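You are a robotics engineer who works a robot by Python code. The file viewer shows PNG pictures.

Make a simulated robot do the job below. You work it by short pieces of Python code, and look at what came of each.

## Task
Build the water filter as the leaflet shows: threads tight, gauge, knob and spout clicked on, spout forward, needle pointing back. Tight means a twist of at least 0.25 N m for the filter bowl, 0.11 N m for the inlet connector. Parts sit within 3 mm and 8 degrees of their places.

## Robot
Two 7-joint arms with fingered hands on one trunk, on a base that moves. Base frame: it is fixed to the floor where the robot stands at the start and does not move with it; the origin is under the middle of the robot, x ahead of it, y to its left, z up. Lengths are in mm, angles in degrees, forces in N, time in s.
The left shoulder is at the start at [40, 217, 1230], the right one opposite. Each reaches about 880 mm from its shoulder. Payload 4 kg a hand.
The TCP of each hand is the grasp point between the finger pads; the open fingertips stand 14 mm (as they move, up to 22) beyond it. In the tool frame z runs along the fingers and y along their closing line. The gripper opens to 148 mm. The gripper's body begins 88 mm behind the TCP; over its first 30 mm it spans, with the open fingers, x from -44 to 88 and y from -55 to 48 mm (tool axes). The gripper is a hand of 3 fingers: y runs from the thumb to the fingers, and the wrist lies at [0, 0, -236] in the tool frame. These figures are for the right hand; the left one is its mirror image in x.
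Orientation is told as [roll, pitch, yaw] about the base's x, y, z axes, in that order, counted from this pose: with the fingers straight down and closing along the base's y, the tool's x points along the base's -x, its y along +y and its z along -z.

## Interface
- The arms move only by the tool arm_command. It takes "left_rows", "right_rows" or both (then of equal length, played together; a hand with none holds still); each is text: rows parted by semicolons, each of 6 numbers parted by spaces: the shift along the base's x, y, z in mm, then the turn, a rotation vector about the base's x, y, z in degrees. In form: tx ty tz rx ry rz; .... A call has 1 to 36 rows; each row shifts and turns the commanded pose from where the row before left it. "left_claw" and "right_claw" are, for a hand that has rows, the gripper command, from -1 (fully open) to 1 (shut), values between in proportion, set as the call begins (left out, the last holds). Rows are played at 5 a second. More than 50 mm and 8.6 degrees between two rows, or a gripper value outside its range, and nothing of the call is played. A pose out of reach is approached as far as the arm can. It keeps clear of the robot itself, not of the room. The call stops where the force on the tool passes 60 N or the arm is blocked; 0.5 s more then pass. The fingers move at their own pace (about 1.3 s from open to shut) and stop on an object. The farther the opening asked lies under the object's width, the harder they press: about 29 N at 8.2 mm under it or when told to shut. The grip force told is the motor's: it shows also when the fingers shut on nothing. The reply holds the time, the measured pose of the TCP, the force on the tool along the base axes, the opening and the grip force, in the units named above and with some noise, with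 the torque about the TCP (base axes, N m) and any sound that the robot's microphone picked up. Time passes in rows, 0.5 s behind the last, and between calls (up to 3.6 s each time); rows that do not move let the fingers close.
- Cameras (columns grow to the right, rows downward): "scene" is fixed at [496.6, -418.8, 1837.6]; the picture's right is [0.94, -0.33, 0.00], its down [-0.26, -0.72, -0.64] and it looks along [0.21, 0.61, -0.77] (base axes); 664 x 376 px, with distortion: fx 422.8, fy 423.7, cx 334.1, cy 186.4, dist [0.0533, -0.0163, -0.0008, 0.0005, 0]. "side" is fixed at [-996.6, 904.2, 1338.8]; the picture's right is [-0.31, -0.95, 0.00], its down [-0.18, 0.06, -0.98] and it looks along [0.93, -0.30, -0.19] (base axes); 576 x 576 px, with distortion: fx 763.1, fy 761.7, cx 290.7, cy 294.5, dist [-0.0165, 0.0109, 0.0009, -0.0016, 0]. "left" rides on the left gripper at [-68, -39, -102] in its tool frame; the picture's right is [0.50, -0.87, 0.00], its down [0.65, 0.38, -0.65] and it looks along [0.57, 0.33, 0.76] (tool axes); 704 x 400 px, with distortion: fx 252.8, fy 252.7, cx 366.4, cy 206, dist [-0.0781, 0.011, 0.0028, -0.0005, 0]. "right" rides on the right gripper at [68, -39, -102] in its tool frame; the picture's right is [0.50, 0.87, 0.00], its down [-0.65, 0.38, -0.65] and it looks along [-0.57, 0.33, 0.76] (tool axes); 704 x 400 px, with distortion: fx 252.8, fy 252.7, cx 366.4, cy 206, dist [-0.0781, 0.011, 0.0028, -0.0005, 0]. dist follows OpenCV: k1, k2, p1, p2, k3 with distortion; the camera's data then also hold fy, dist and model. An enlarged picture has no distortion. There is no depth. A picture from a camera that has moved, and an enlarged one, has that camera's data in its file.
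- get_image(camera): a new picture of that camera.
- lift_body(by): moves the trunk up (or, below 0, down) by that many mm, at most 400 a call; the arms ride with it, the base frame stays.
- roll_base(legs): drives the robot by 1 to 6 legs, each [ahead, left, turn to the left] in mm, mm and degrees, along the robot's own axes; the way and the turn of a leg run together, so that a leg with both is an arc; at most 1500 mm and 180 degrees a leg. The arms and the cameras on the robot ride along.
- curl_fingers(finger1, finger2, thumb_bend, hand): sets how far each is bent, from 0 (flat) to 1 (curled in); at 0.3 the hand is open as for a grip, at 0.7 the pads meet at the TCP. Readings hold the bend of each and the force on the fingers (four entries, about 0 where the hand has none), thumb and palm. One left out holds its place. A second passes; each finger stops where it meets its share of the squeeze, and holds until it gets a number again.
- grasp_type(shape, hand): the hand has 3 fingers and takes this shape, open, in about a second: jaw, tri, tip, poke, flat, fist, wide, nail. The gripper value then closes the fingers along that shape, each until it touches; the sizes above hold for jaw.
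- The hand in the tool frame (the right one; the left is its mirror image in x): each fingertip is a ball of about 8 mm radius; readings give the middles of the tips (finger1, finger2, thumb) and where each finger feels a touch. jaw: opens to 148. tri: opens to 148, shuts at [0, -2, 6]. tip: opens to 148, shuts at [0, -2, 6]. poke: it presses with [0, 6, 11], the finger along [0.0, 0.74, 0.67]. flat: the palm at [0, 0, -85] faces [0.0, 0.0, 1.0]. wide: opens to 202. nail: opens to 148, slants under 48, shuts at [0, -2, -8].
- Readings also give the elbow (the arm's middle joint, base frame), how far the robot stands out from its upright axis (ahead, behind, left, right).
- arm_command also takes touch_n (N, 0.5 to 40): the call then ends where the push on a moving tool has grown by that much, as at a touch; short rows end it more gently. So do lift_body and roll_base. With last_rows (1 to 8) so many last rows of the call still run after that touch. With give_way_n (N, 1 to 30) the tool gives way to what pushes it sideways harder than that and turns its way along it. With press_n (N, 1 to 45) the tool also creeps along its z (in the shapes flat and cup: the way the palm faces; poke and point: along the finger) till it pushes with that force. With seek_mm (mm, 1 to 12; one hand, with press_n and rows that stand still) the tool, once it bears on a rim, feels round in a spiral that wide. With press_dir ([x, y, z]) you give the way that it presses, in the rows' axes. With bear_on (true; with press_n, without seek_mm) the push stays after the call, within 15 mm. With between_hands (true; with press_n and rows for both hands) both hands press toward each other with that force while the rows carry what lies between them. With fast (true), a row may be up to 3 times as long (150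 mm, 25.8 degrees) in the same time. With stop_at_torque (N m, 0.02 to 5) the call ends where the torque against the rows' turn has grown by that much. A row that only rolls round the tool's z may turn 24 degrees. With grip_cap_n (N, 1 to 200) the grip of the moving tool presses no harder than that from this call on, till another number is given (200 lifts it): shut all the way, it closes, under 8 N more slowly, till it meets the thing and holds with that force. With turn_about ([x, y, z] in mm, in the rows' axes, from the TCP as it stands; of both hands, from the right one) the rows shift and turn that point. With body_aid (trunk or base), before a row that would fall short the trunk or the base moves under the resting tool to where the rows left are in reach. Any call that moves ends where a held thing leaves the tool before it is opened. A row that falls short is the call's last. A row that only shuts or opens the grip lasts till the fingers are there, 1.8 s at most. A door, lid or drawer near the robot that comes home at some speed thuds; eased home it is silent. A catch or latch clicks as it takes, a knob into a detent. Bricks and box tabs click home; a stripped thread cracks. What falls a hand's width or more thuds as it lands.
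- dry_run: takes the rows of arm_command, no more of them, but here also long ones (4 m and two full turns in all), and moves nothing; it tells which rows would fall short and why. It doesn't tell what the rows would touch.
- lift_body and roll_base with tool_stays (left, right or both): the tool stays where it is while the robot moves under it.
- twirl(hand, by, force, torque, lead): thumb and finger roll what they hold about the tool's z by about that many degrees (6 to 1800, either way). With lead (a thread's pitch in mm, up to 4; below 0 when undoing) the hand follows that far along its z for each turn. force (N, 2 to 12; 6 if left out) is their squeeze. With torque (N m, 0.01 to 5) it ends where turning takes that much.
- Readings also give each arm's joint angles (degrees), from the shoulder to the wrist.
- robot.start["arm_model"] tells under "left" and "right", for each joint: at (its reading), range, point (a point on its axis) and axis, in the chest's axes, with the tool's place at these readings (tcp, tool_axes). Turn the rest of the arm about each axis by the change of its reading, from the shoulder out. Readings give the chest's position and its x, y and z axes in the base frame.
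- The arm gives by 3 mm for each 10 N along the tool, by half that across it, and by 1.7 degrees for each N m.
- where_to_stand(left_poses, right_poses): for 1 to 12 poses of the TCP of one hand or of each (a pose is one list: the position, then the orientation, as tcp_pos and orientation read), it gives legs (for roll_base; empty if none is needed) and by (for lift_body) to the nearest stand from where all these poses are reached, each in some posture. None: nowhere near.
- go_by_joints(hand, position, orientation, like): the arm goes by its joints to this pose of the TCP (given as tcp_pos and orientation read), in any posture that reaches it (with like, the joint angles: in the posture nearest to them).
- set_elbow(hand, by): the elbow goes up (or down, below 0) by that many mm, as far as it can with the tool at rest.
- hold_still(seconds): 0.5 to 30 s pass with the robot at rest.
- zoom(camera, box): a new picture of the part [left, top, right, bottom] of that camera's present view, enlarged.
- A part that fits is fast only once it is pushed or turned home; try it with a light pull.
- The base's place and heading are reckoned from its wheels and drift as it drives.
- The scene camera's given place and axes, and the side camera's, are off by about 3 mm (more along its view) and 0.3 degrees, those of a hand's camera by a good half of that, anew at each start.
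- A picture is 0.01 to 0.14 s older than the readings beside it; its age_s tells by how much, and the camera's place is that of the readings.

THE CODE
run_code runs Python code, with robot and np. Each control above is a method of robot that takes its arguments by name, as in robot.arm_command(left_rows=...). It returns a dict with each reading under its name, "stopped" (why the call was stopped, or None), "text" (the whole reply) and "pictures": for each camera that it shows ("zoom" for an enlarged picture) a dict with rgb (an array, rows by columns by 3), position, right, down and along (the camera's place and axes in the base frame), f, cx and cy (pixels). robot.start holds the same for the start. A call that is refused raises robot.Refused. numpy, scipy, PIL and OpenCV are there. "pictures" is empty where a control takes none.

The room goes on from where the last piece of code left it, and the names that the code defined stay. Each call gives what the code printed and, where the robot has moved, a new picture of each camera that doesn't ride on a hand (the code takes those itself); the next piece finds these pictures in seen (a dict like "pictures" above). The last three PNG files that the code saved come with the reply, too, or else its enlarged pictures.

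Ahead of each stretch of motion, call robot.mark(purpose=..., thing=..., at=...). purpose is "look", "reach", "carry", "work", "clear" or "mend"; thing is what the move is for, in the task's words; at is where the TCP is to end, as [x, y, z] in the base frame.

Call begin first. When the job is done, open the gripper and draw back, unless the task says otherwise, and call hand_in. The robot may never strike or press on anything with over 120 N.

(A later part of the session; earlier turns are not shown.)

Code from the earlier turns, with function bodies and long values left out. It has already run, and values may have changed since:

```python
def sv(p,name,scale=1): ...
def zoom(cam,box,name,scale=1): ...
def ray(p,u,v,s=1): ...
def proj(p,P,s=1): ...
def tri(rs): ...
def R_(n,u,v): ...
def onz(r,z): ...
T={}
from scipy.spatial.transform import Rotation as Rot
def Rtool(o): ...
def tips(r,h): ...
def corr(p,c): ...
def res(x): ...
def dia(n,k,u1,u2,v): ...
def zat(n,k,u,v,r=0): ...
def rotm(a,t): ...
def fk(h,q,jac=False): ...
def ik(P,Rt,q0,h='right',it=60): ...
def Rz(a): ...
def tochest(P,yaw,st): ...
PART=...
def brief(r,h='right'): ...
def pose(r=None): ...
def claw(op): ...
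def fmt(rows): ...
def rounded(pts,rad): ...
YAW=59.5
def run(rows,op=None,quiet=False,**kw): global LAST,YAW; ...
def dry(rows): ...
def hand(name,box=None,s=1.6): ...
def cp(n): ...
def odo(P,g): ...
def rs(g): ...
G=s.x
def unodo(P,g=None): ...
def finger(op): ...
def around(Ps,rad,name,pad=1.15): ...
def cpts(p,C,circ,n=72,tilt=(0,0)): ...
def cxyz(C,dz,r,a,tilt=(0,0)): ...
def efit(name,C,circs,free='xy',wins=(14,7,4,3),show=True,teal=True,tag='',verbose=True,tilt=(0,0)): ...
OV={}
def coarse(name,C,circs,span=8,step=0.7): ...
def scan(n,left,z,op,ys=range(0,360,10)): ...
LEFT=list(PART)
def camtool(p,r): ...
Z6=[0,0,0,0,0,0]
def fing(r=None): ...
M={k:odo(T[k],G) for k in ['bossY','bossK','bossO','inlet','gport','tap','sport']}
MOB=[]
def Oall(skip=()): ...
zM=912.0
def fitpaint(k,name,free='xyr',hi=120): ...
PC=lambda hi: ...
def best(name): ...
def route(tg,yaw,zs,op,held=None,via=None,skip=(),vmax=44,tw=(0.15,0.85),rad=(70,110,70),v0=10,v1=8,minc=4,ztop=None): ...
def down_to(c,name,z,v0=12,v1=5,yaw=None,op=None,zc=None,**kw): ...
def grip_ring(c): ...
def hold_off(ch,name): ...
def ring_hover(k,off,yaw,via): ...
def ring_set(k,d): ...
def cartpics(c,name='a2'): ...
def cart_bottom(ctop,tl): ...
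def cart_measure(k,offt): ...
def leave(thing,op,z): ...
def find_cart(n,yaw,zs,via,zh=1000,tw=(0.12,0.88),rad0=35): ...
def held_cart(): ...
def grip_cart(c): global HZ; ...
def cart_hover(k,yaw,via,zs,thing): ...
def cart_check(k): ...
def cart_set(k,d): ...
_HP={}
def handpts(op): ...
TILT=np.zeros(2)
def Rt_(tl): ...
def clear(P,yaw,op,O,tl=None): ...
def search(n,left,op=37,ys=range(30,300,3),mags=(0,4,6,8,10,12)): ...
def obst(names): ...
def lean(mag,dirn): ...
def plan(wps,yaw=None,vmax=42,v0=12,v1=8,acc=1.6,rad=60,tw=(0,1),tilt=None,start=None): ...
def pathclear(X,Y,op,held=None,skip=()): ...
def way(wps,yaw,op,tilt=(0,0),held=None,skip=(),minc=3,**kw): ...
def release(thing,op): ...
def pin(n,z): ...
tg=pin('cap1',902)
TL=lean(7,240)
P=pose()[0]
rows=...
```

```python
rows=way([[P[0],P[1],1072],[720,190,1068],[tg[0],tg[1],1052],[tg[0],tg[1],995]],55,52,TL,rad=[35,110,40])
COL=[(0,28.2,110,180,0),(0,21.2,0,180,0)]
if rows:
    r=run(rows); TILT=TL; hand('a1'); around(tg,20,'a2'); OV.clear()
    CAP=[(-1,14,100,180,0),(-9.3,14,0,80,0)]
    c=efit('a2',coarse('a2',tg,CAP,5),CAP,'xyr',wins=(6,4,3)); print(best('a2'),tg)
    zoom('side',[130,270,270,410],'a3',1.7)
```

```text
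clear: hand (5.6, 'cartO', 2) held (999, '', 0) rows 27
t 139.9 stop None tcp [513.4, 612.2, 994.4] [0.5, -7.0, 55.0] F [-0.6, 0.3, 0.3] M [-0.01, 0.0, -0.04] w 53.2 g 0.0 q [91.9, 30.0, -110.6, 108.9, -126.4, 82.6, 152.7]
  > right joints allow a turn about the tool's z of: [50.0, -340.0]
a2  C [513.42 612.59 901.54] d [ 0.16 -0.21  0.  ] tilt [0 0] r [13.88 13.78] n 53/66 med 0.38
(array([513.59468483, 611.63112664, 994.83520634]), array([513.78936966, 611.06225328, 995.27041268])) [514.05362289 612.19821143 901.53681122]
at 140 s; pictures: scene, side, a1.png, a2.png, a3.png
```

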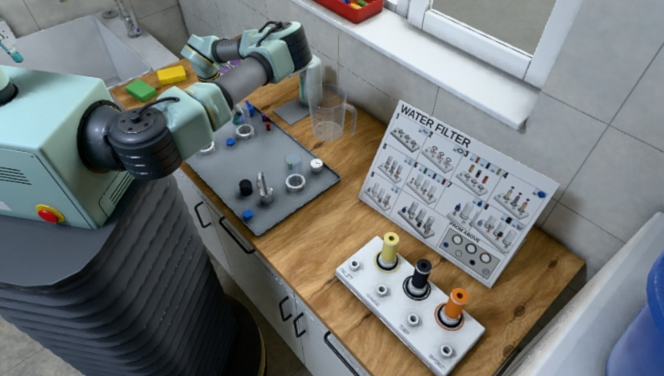

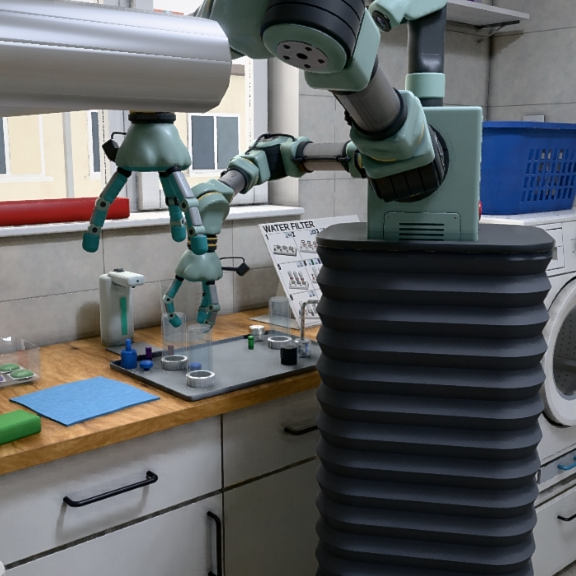

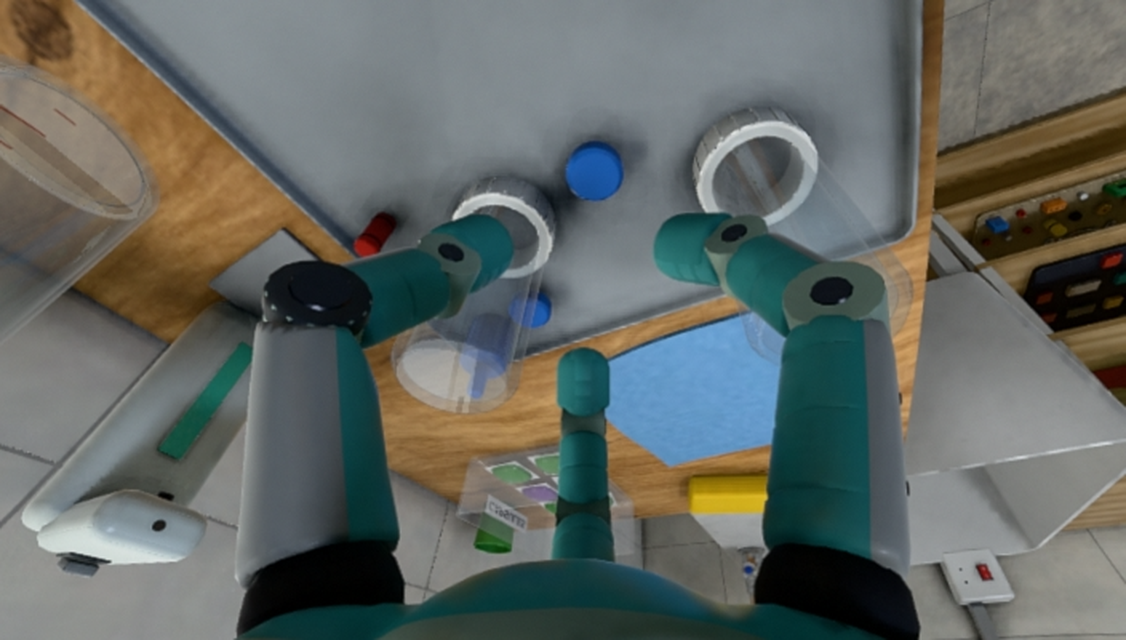

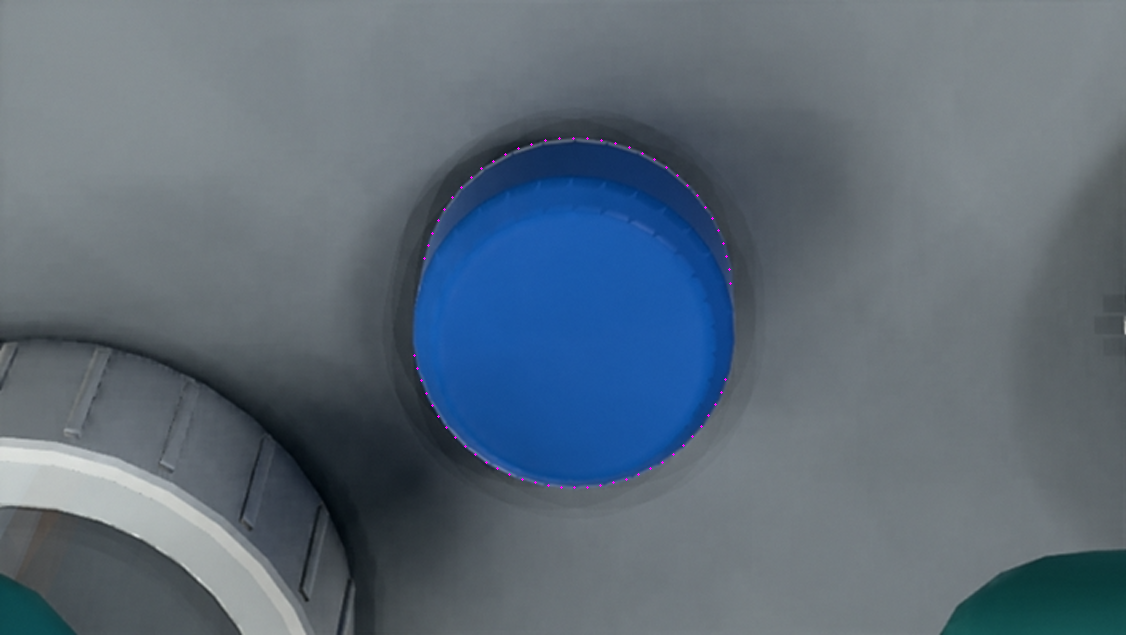

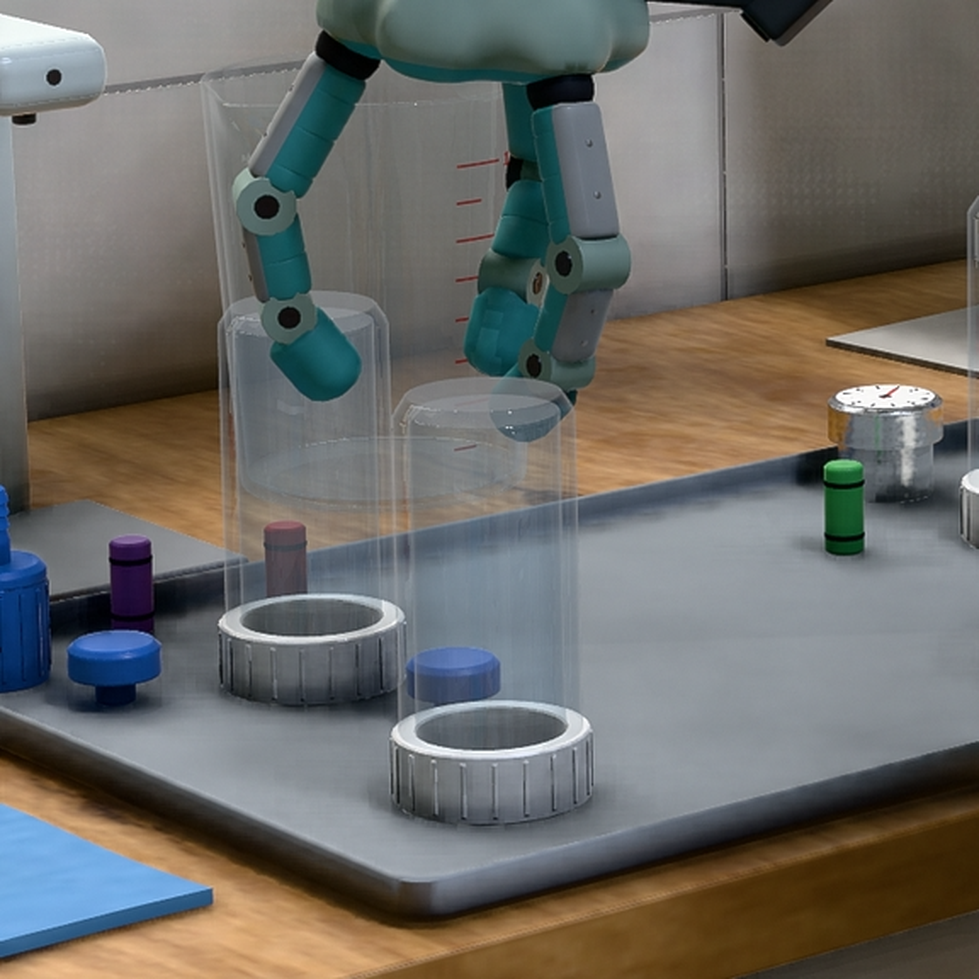

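```python
CAP=[(-1.2,13.9,100,180,0),(-9.3,13.8,0,80,0)]
COL=[(0,21.2,0,180,0)]
for n in ['bowl1','bowl2']:
    t=pin(n,903); around(t,32,'a4'); b=efit('a4',coarse('a4',t,COL,4),COL,'xyr',wins=(5,4,3),tag=n); print(t)
    if np.linalg.norm(b-t)<3: PART[n]=(unodo((b+t)/2)[:2],)+PART[n][1:]
def cap_pose(c,yaw,tl,mid=896.8):
    tp=np.array([[22*np.cos(a),22*np.sin(a),-6] for a in np.radians([30,150,270])])@(Rt_(tl)@Rz(yaw)).T
    return np.r_[c[:2]-tp[:,:2].mean(0),mid-(tp[:,2].max()+tp[:,2].min())/2]
O=Oall(('cap1',))
for tl in [lean(7,240),lean(7,250),lean(7,230),lean(8,245)]:
    print(tl.round(1),[(y,round(float(clear(cap_pose(c,y,tl),y,36,O,tl)[0]),1)) for y in (50,53,55,57,60)])
print(cap_pose(c,55,TILT))
```

```text
a4 bowl1 C [435.7  617.94 902.54] d [0.37 0.23 0.  ] tilt [0 0] r [21.24] n 51/72 med 0.34
[437.23230872 617.50850924 902.53681122]
a4 bowl2 C [567.32 645.   902.54] d [-0.41 -0.1   0.  ] tilt [0 0] r [21.07] n 42/72 med 0.24
[568.22876344 644.20038691 902.53681122]
[ 6.1 -3.5] [(50, 0.7), (53, 3.3), (55, 3.7), (57, 2.8), (60, 1.7)]
[ 6.6 -2.4] [(50, 1.6), (53, 3.1), (55, 2.7), (57, 2.4), (60, 2.1)]
[ 5.4 -4.5] [(50, -0.2), (53, 2.4), (55, 2.0), (57, 1.2), (60, -0.0)]
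[ 7.3 -3.4] [(50, 1.4), (53, 4.0), (55, 3.7), (57, 2.9), (60, 1.8)]
[513.05026061 611.95259069 902.63843917]
at 140 s; pictures: a4.png
```

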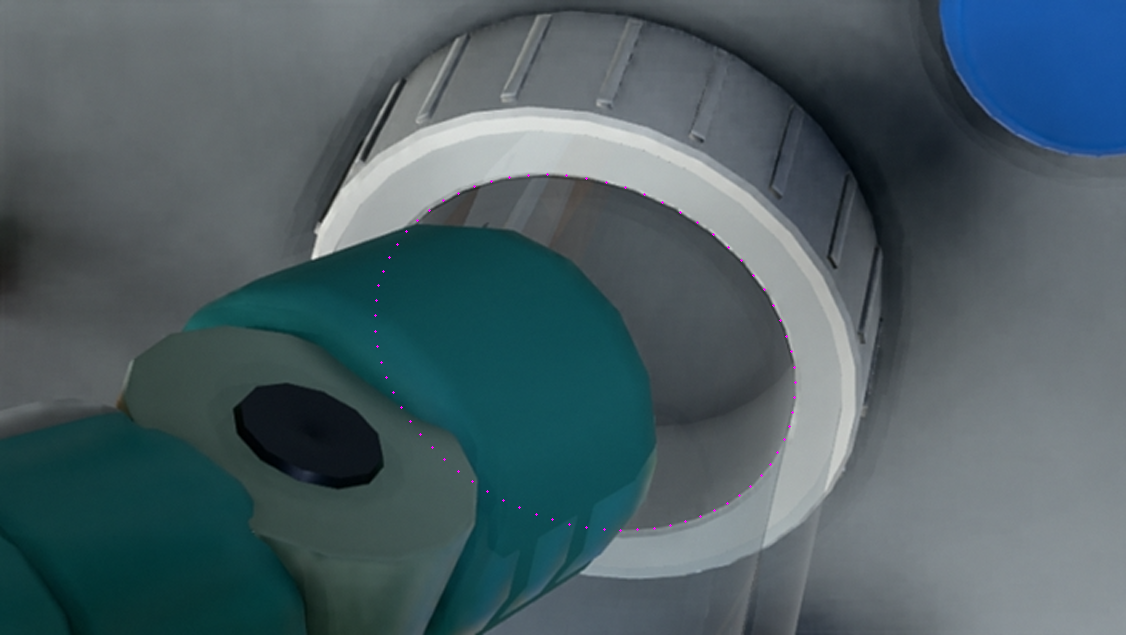

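```python
tp=cap_pose(c,55,TILT)
r=down_to(tp,'a2',922,op=36,v0=8,v1=6,zc=975)
around(c,20,'a2'); OV.clear(); c=efit('a2',coarse('a2',c,CAP,3,0.5),CAP,'xyz',wins=(6,4,3)); d=cap_pose(c,55,TILT)+[0,0,c[2]-901.8]-best('a2')[1]; print(d,best('a2'))
zoom('side',[140,290,250,400],'a3',1.7)
```

```text
t 141.6 stop None tcp [515.6, 612.4, 921.9] [0.4, -6.9, 55.0] F [0.4, 0.1, 1.2] M [0.01, -0.02, 0.05] w 36.4 g 0.1 q [83.8, 28.1, -113.2, 103.1, -131.6, 76.6, 155.0]
  > right joints allow a turn about the tool's z of: [50.0, -340.0]
a2  C [514.78 612.52 901.22] d [-0.13  0.44 -0.31] tilt [0 0] r [13.9 13.8] n 56/66 med 0.54
[ -1.02893841   0.15391675 -20.40134788] (array([515.52326379, 612.0678289 , 922.18156416]), array([515.44652758, 611.73565781, 922.46312833]))
at 142 s; pictures: scene, side, a2.png, a3.png
```

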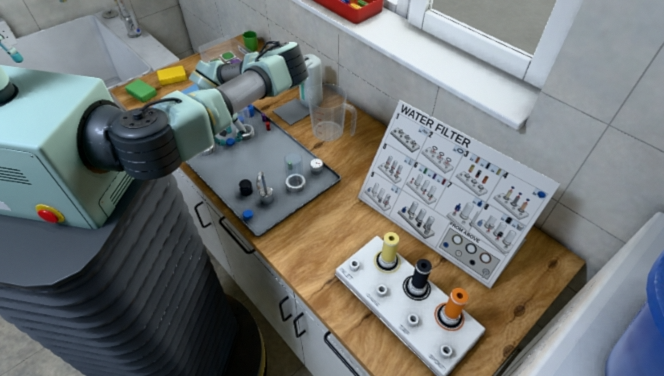

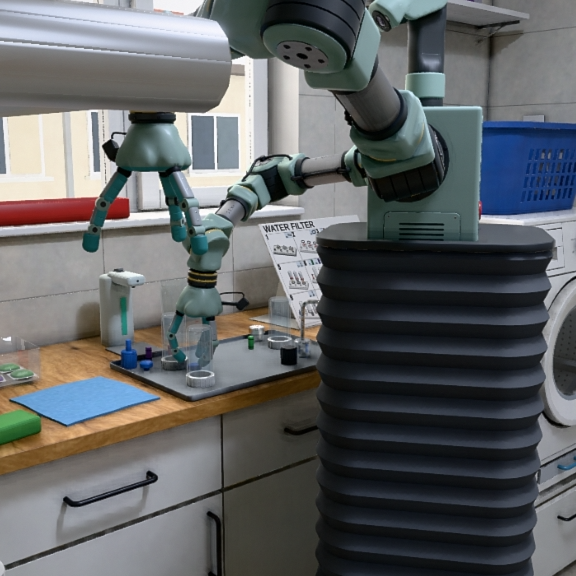

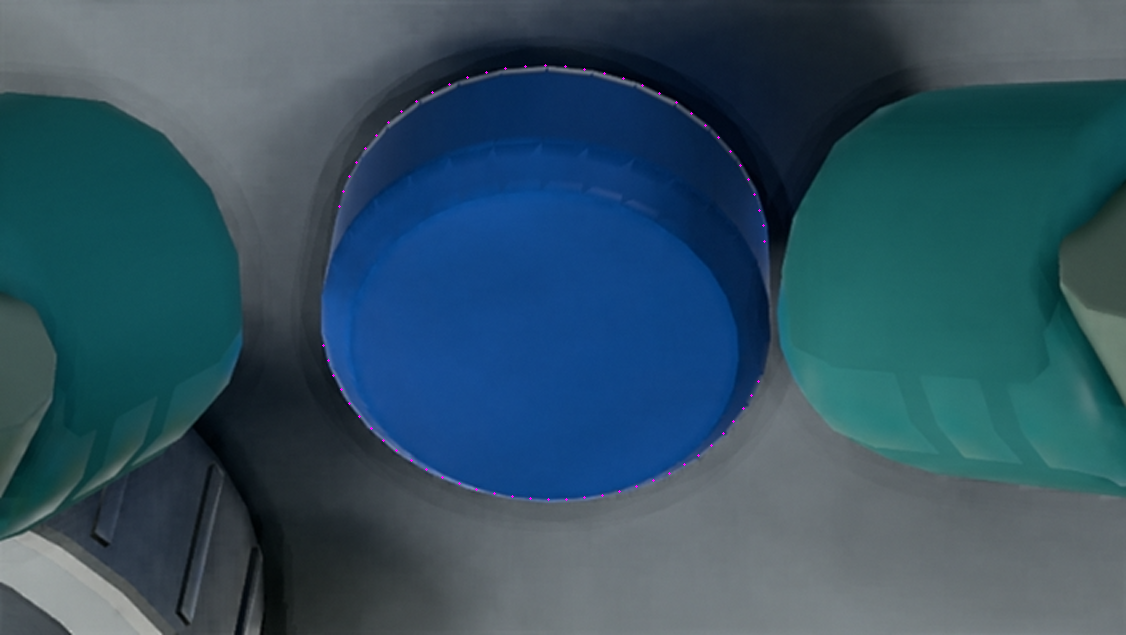

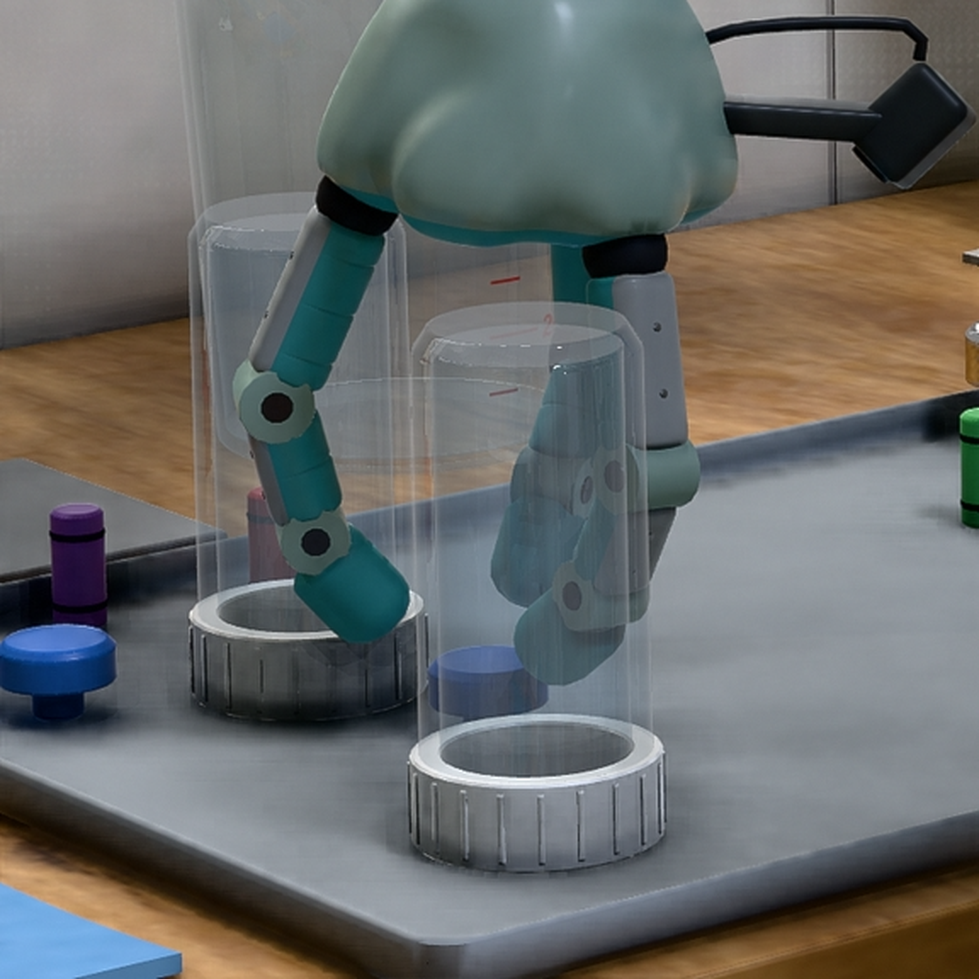

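```python
r=run([[-0.7,0.1,-3.5,0,0,0],[-0.5,0,-4.5,0,0,0],[0,0,-4.5,0,0,0],[0,0,-4,0,0,0],[0,0,-2.7,0,0,0]],touch_n=2); fing()
around(c,22,'a2'); OV.clear(); c=efit('a2',coarse('a2',c,CAP,3,0.5),CAP,'xyz',wins=(6,4,3)); d=cap_pose(c,55,TILT)+[0,0,c[2]-901.8]-best('a2')[1]; print(d,best('a2'))
zoom('side',[140,290,250,400],'a3',1.7)
```

```text
t 143.2 stop None tcp [512.8, 611.8, 902.6] [0.5, -7.0, 55.0] F [-0.2, 0.0, 0.5] M [0.01, 0.01, 0.03] w 36.4 g 0.1 q [81.4, 27.4, -113.4, 101.6, -133.3, 75.4, 155.6]
  > right joints allow a turn about the tool's z of: [40.0, -350.0]
   tips [[22.3, 12.7, 5.7], [-21.5, 12.6, 5.2], [-0.1, -25.5, 6.4]] ff [0.0, 0.0, 0.0, 0.0, 0.0, 0.0]
a2  C [514.42 613.02 902.15] d [-0.36 -1.    0.93] tilt [0 0] r [13.9 13.8] n 58/66 med 0.27
[ 1.06608866  0.22277463 -0.17833241] (array([512.89468483, 611.98112664, 902.88520634]), array([512.98936966, 612.16225328, 903.17041268]))
at 143 s; pictures: scene, side, a2.png, a3.png
```

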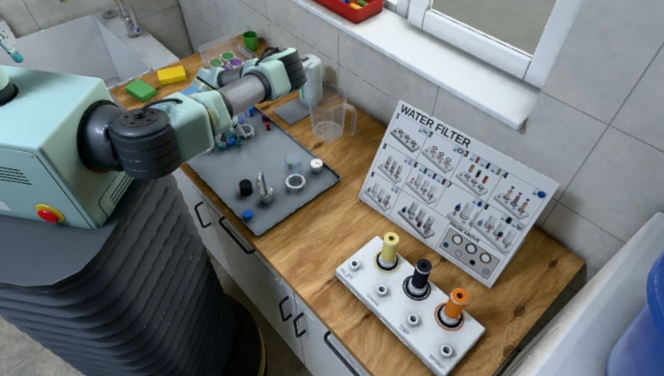

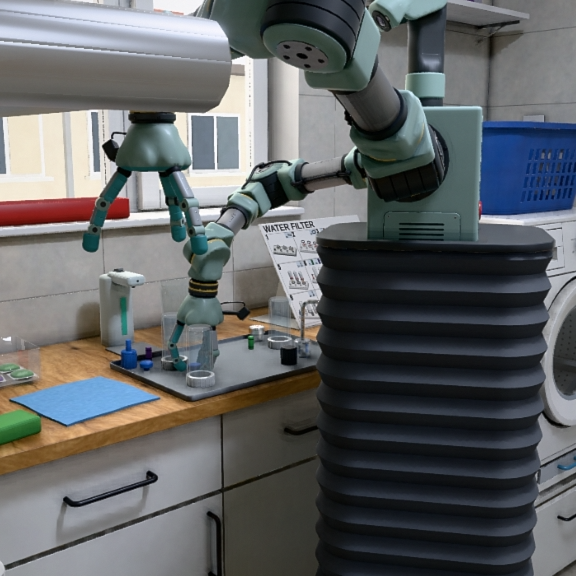

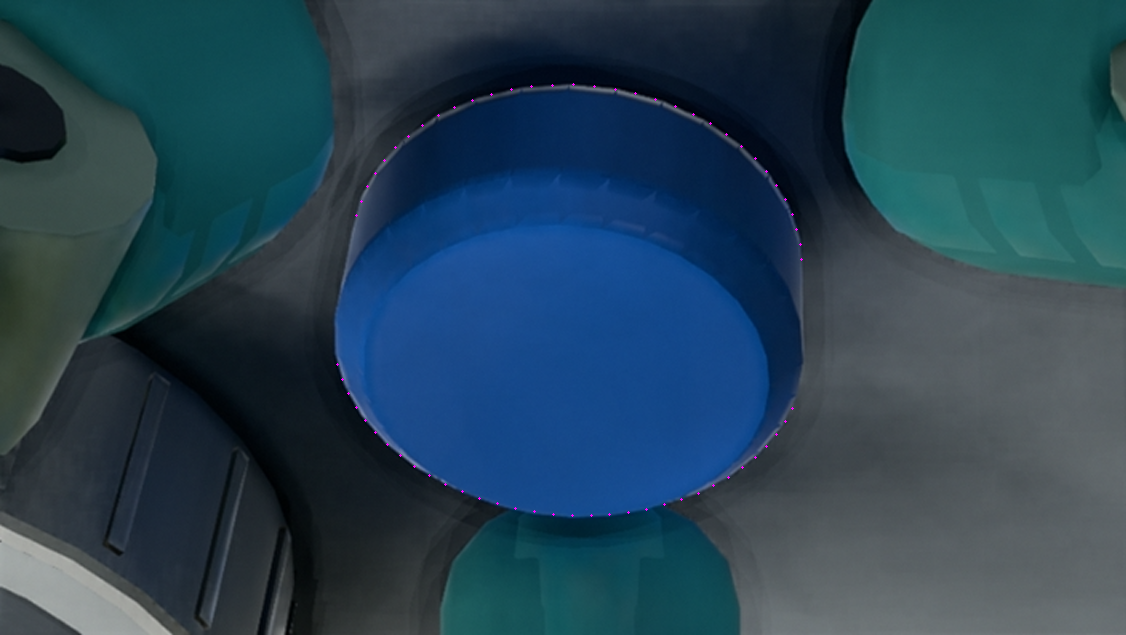

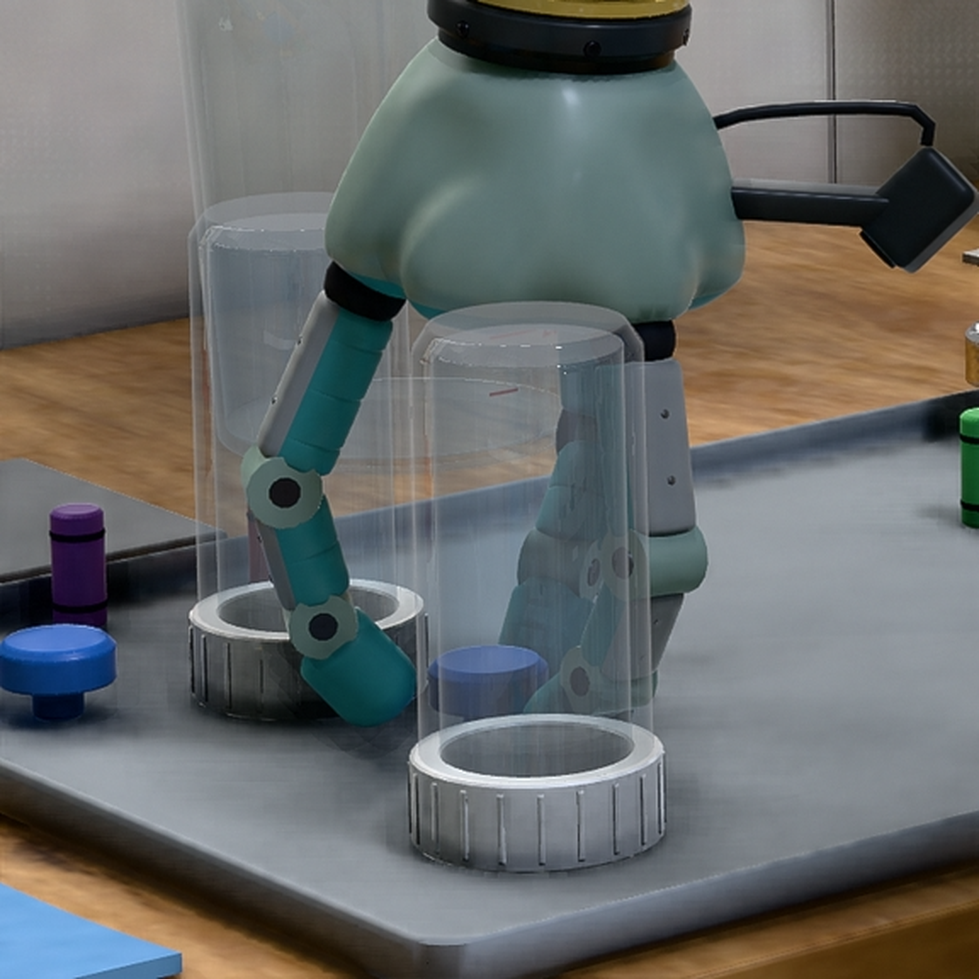

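```python
ctop=efit('a2',c,[(0,12,0,120,0)],'r',wins=(8,4,3),show=False); rtop=efit.r[0]
CAP3=CAP+[(0,rtop,0,120,0)]
def held(circs,guess,rad,name='a5',free='xyzab',tilt=(0,0),wins=(10,6,4,3),span=3):
    """fit a held part; guess is its place in the hand's own frame"""
    P,R=pose(); OV.clear(); around(P+R.apply(guess),rad,name); P2=best(name)[1]
    ch=efit(name,coarse(name,P2+R.apply(guess),circs,span,0.5),circs,free,wins=wins,tag='held',tilt=tilt)
    held.axis=R.inv().apply(Rt_(efit.tilt)[:,2]); held.off=R.inv().apply(ch-P2); held.C=ch; held.tilt=np.array(efit.tilt); print('   in hand',held.off.round(2),'axis',held.axis.round(3)); return ch
def shut(cap,d=(0,0)):
    r=run([Z6],op=0,grip_cap_n=cap)
    if r['right_grip_force']<0.75*cap: r=run([Z6],op=0,grip_cap_n=cap)
    fing(); return r
g0=pose()[1].inv().apply(c-best('a2')[1])
shut(8); ch=held(CAP3,g0*[0,0,1],22)
```

```text
a2  C [514.42 613.02 902.15] d [0. 0. 0.] tilt [0 0] r [11.33] n 21/49 med 0.64
t 144.4 stop None tcp [512.7, 611.9, 902.4] [0.5, -7.0, 55.0] F [0.2, -0.4, -0.1] M [-0.01, -0.02, 0.0] w 23.6 g 5.6 q [81.3, 27.4, -113.4, 101.5, -133.3, 75.4, 155.7]
  > right_mean force: [0.34, 0.27, 0.26]
  > right_touch: [[11.6, 7.3, 6.0], [-11.7, 6.6, 6.4], [-0.4, -15.4, 5.9]]
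  > right joints allow a turn about the tool's z of: [40.0, -350.0]
t 144.7 stop None tcp [512.6, 611.7, 902.5] [0.5, -7.0, 55.0] F [-0.4, 0.3, -0.5] M [0.02, -0.01, -0.02] w 23.7 g 6.0 q [81.3, 27.4, -113.4, 101.6, -133.3, 75.4, 155.7]
  > right_mean force: [-0.15, 0.2, 0.3]
  > right_touch: [[10.8, 6.7, 5.9], [-12.1, 6.3, 6.2], [0.0, -15.2, 5.7]]
  > right joints allow a turn about the tool's z of: [40.0, -350.0]
   tips [[17.3, 9.8, 6.2], [-16.1, 9.9, 5.8], [0.4, -20.6, 6.0]] ff [4.5, 5.7, 0.0, 0.1, 5.3, 0.0]
a5 held C [514.01 611.25 902.42] d [-0.35 -0.94  0.43] tilt [ 2.2 -0.4] r [13.9  13.8  11.33] n 47/115 med 0.26
   in hand [-0.06 -1.48 -0.74] axis [ 0.087 -0.008  0.996]
at 145 s; pictures: scene, side, a5.png
```

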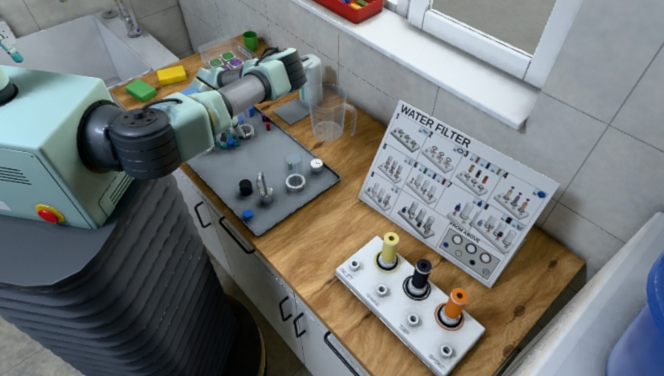

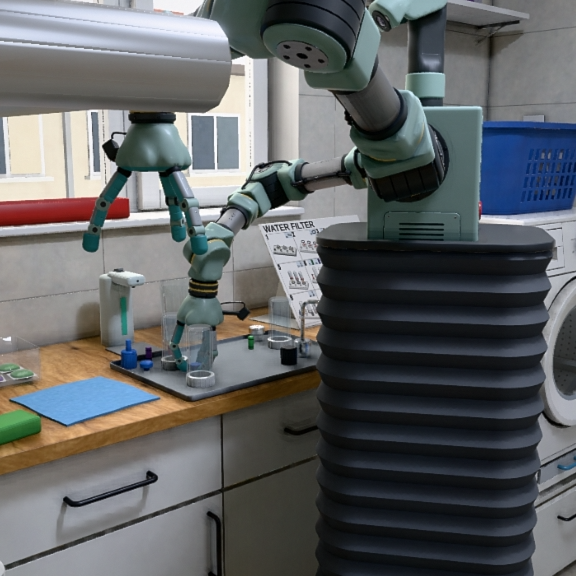

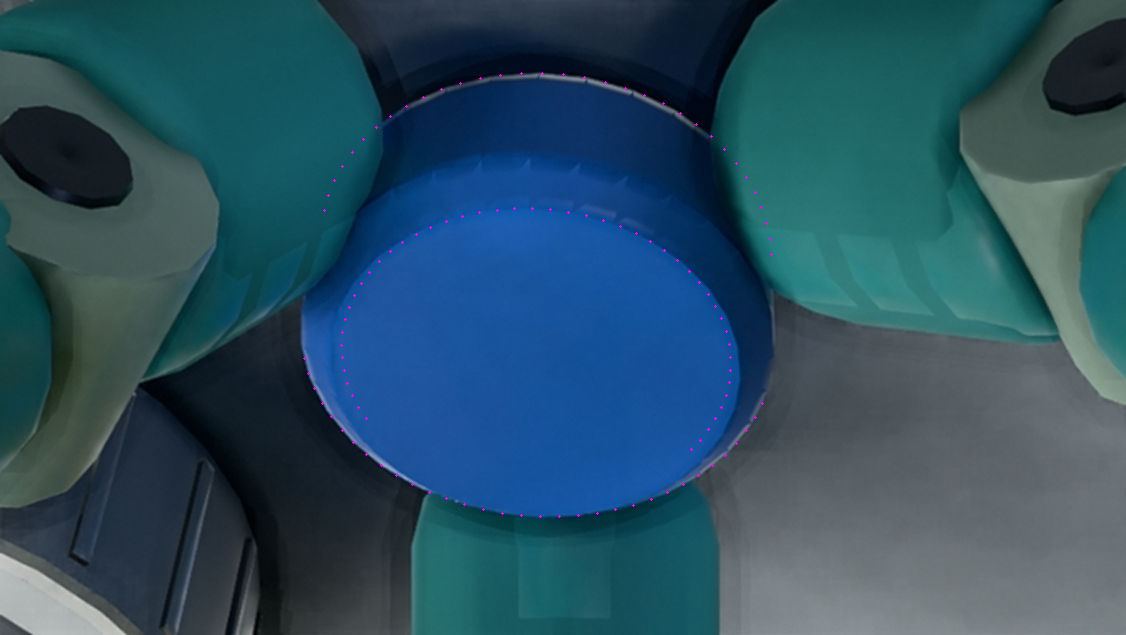

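```python
OV.clear()
ct=efit('a2',c+[0,-0.5,0],[(0,11.9,0,130,0)],'xyr',wins=(10,5,3)); rt=efit.r[0]
a=efit('a2',ct-[0,0,2],[(0,13.9,100,180,0)],'zr',wins=(8,4,3)); ra=efit.r[0]
b=efit('a2',ct-[0,0,9],[(0,13.9,0,80,0)],'zr',wins=(8,4,3)); rb=efit.r[0]
m=efit('a2',ct-[0,0,2.3],[(0,14,0,70,0)],'z',wins=(8,4,3))
print(a-ct,b-ct,m-ct)
```

```text
a2  C [514.6  613.8  902.15] d [0.18 1.28 0.  ] tilt [0 0] r [12.] n 41/53 med 0.25
a2  C [514.6  613.8  900.26] d [0.   0.   0.11] tilt [0 0] r [13.9] n 30/33 med 0.25
a2  C [514.6  613.8  892.07] d [ 0.    0.   -1.08] tilt [0 0] r [13.99] n 30/33 med 0.25
a2  C [514.6  613.8  900.12] d [0.   0.   0.26] tilt [0 0] r [14] n 12/29 med 0.81
[ 0.          0.         -1.89469917] [  0.           0.         -10.07867606] [ 0.          0.         -2.03535174]
at 145 s; pictures: a2.png
```

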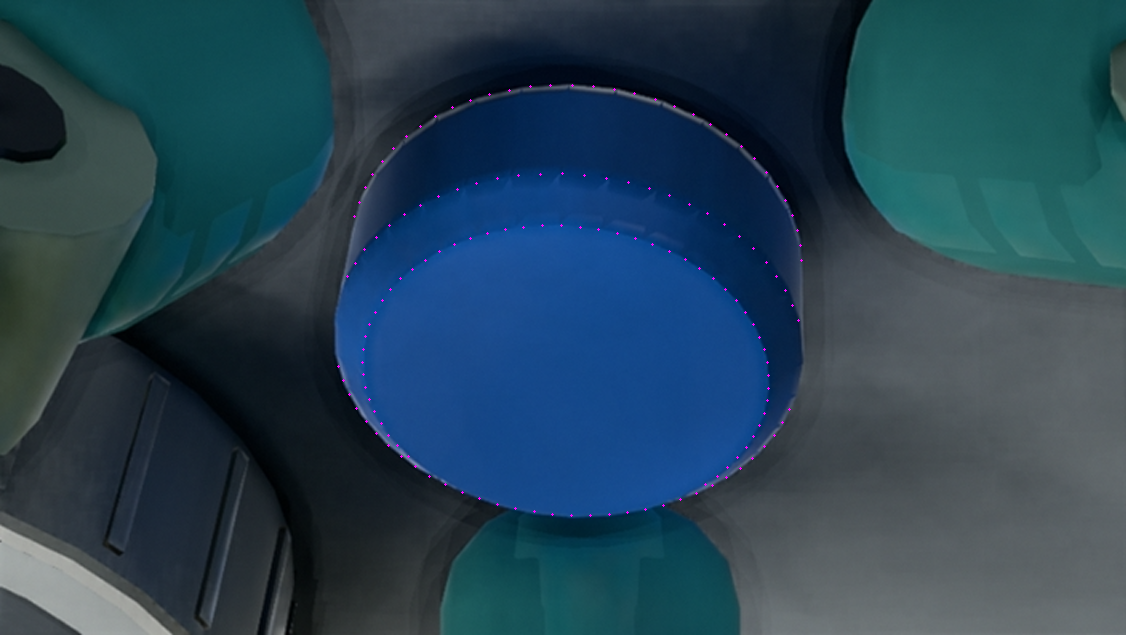

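```python
CAP=[(-1.9,13.9,100,180,0),(-10.05,14,0,80,0),(0,12,0,130,0)]
ch=held(CAP,held.off,22)
def tilt_for(axis,yaw):
    """lean of the hand that makes the held axis upright"""
    a=Rz(yaw)@axis; v=np.cross(a,[0,0,1]); return (np.degrees(np.arcsin(np.linalg.norm(v)))*v/max(np.linalg.norm(v),1e-9))[:2]
def cap_measure(k):
    ch=held(CAP,held.off,20,tilt=(0,0)); b=cxyz(ch,-18,0,np.zeros(1),held.tilt)[0]
    C=np.r_[M[k][:2],1015.3]; around([C,C+[0,0,12]],22,'a4')
    RN=[(-4.84,17.5,0,75,-1),(-0.9,17.2,0,85,0)]
    ct=efit('a4',coarse('a4',C,RN[:1],4,0.5),RN[:1],'xy',wins=(6,4,3),tag='cart top')
    ct2=efit('a4',ct,RN,'xyz',wins=(5,3),tag='cart top')
    around(np.r_[M[k][:2],zM],36,'a6'); cy=efit('a6',coarse('a6',np.r_[M[k][:2],zM],PC(80),4),PC(80),'xyz',wins=(6,4,3),tag=k)
    print('cart-stem',(ct-b).round(2),(ct2-b).round(2),'paint-stem',(cy+[0,0,103.3]-b).round(2)); return ct2-b
def cap_carry(k,yaw,wps,rad,tw=(0.2,0.85),minc=2):
    global TILT
    tl=tilt_for(held.axis,yaw); o=Rt_(tl)@Rz(yaw)@held.off; tg=np.r_[M[k][:2],1039]-o
    robot.mark(purpose='carry',thing='cartridge cap',at=[float(tg[0]),float(tg[1]),float(tg[2]-14)])
    rows=way(wps+[[tg[0],tg[1],1068],tg],yaw,24,tl,held=(14,19),rad=rad,tw=tw,v0=7,v1=5,minc=minc)
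    if rows: r=run(rows); TILT=tl; fing(); return cap_measure(k)
LEFT.remove('cap1'); P=pose()[0]
d=cap_carry('bossY',25,[[P[0],P[1],1062],[690,270,1066]],[45,110,26])
```

```text
a5 held C [514.16 611.88 902.58] d [-0.36 -0.37  0.16] tilt [ 2.2 -0.3] r [13.9 14.  12. ] n 70/119 med 0.26
   in hand [ 0.55 -1.23 -0.65] axis [ 0.088 -0.009  0.996]
clear: hand (4.1, 'bowl1', 0) held (5.1, 'cartY', 24) rows 25
t 150.9 stop None tcp [800.1, 46.4, 1038.9] [-0.5, -5.0, 25.2] F [-0.2, -0.4, -0.8] M [-0.01, 0.01, -0.01] w 24.7 g 5.2 q [106.1, 125.1, -102.8, 107.5, -134.8, 107.3, 73.4]
  > right_touch: [[10.9, 6.3, 6.7], [-13.1, 5.6, 6.2], [0.3, -15.5, 6.2]]
  > right joints allow a turn about the tool's z of: [120.0, -260.0]
   tips [[16.9, 9.0, 4.1], [-16.9, 8.7, 6.5], [0.4, -20.6, 6.0]] ff [3.8, 5.8, 0.0, 0.0, 6.4, 0.0]
a5 held C [ 800.43   44.1  1039.28] d [-0.14 -0.14  0.2 ] tilt [-0.1  1.5] r [13.9 14.  12. ] n 48/119 med 0.45
   in hand [ 1.29 -1.73 -0.53] axis [ 0.112 -0.018  0.994]
a4 cart top C [ 799.2    44.07 1015.3 ] d [-0.    0.27  0.  ] tilt [0 0] r [17.5] n 25/31 med 0.22
a4 cart top C [ 798.41   43.24 1017.74] d [-0.78 -0.83  2.44] tilt [0 0] r [17.5 17.2] n 30/66 med 0.82
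a6 bossY C [799.32  44.56 911.52] d [ 0.12  0.06 -0.48] tilt [0 0] r [33.4  29.45] n 66/66 med 0.25
cart-stem [-0.76  0.01 -5.98] [-1.54 -0.82 -3.54] paint-stem [-0.63  0.49 -6.46]
at 151 s; pictures: scene, side, a5.png, a4.png, a6.png
```

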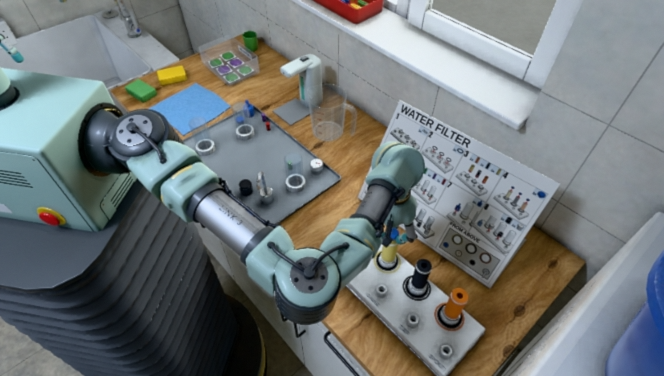

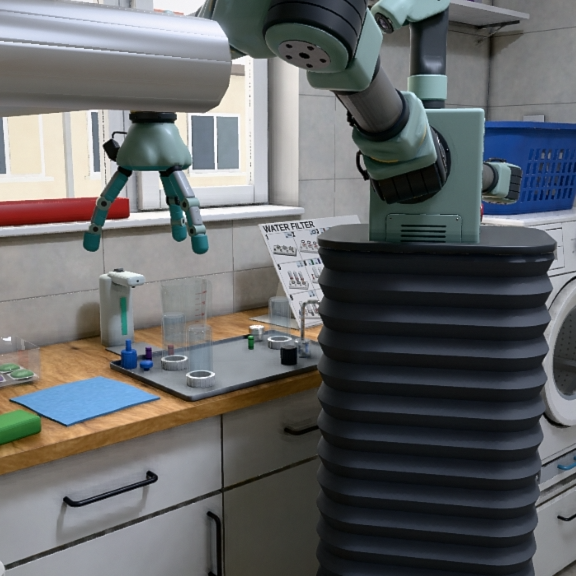

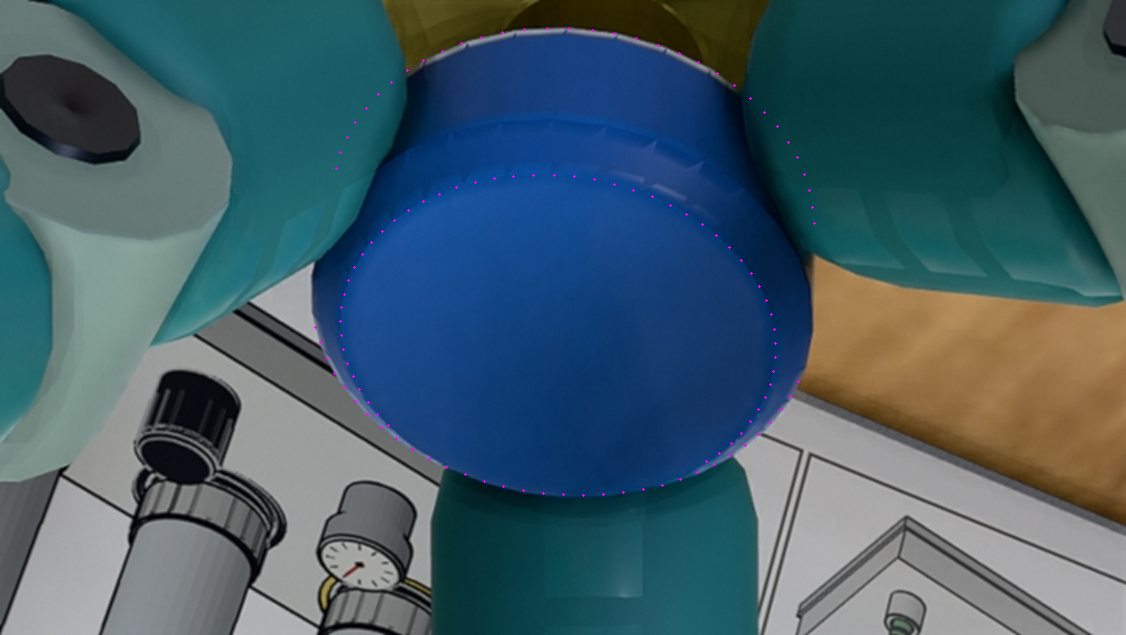

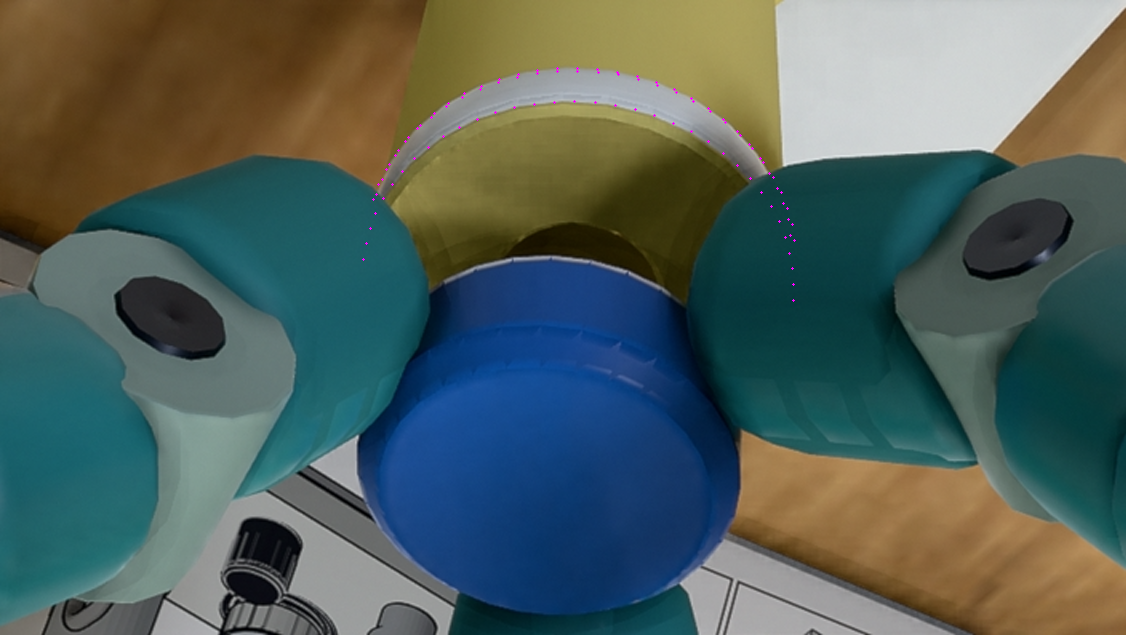

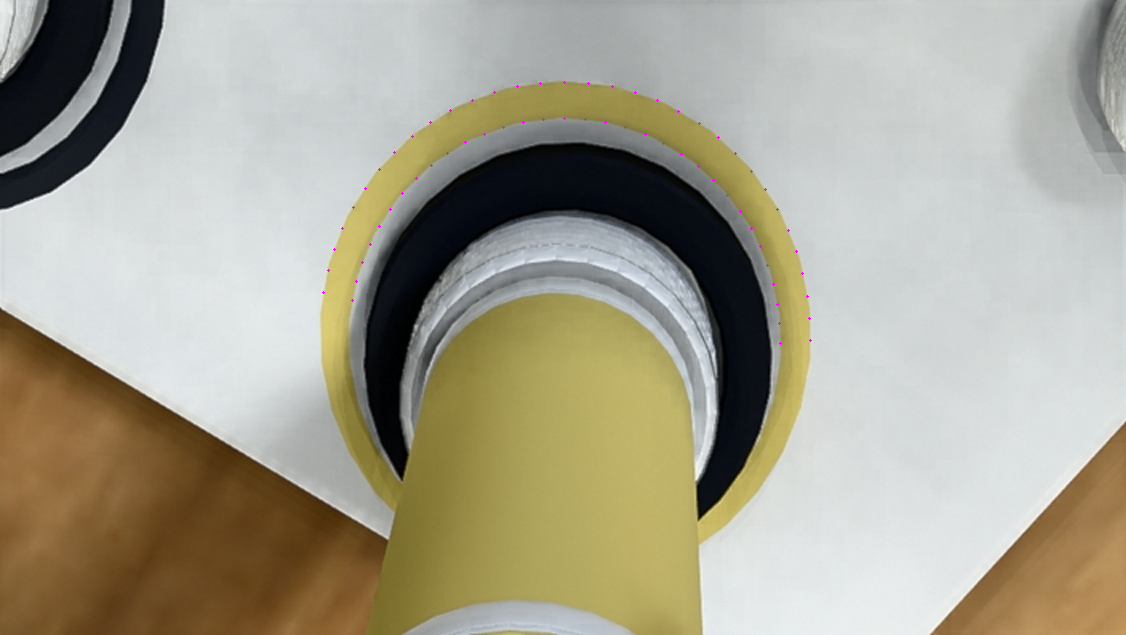

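```python
r=run([[-0.7,0.1,-2,0,0,0]]+[[0,0,-2.5,0,0,0]]*5,touch_n=3); fing(); d=cap_measure('bossY')
zoom('scene',[350,200,460,275],'p2',1.6)
```

```text
t 152.8 stop stopped in row 6 (right hand): the force on the tool changed by as much as was asked; the commanded pose now lies on the row's line, as far along as the tool got tcp [797.8, 46.3, 1029.9] [-0.4, -5.0, 25.2] F [0.7, -0.3, 0.4] M [0.01, 0.01, 0.0] w 24.4 g 6.7 q [106.7, 125.2, -104.7, 107.4, -134.8, 105.7, 74.3]
  > right_touch: [[11.2, 6.8, 7.0], [-13.1, 6.1, 6.1], [0.3, -14.7, 5.9]]
  > right joints allow a turn about the tool's z of: [120.0, -260.0]
  > stopped in row 6 (right hand): the force on the tool changed by as much as was asked; the commanded pose now lies on the row's line, as far along as the tool got
   tips [[15.9, 8.6, 5.1], [-16.9, 8.7, 6.5], [-0.3, -19.7, 7.0]] ff [4.7, 6.5, 0.0, 0.0, 7.5, 0.0]
a5 held C [ 799.5    44.31 1030.93] d [-0.24  0.05  0.49] tilt [-1.   0.4] r [13.9 14.  12. ] n 48/119 med 0.48
   in hand [ 1.14 -1.59 -0.02] axis [0.1   0.006 0.995]
a4 cart top C [ 800.03   44.29 1015.3 ] d [-0.17 -0.01  0.  ] tilt [0 0] r [17.5] n 17/31 med 0.22
a4 cart top C [ 796.81   40.62 1023.7 ] d [-3.22 -3.67  8.4 ] tilt [0 0] r [17.5 17.2] n 25/66 med 0.53
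a6 bossY C [799.21  43.3  912.03] d [0.01 0.2  0.03] tilt [0 0] r [33.4  29.45] n 66/66 med 0.25
cart-stem [0.64 0.28 2.37] [-2.58 -3.39 10.77] paint-stem [-0.18 -0.71  2.4 ]
at 153 s; pictures: scene, side, a4.png, a6.png, p2.png
```

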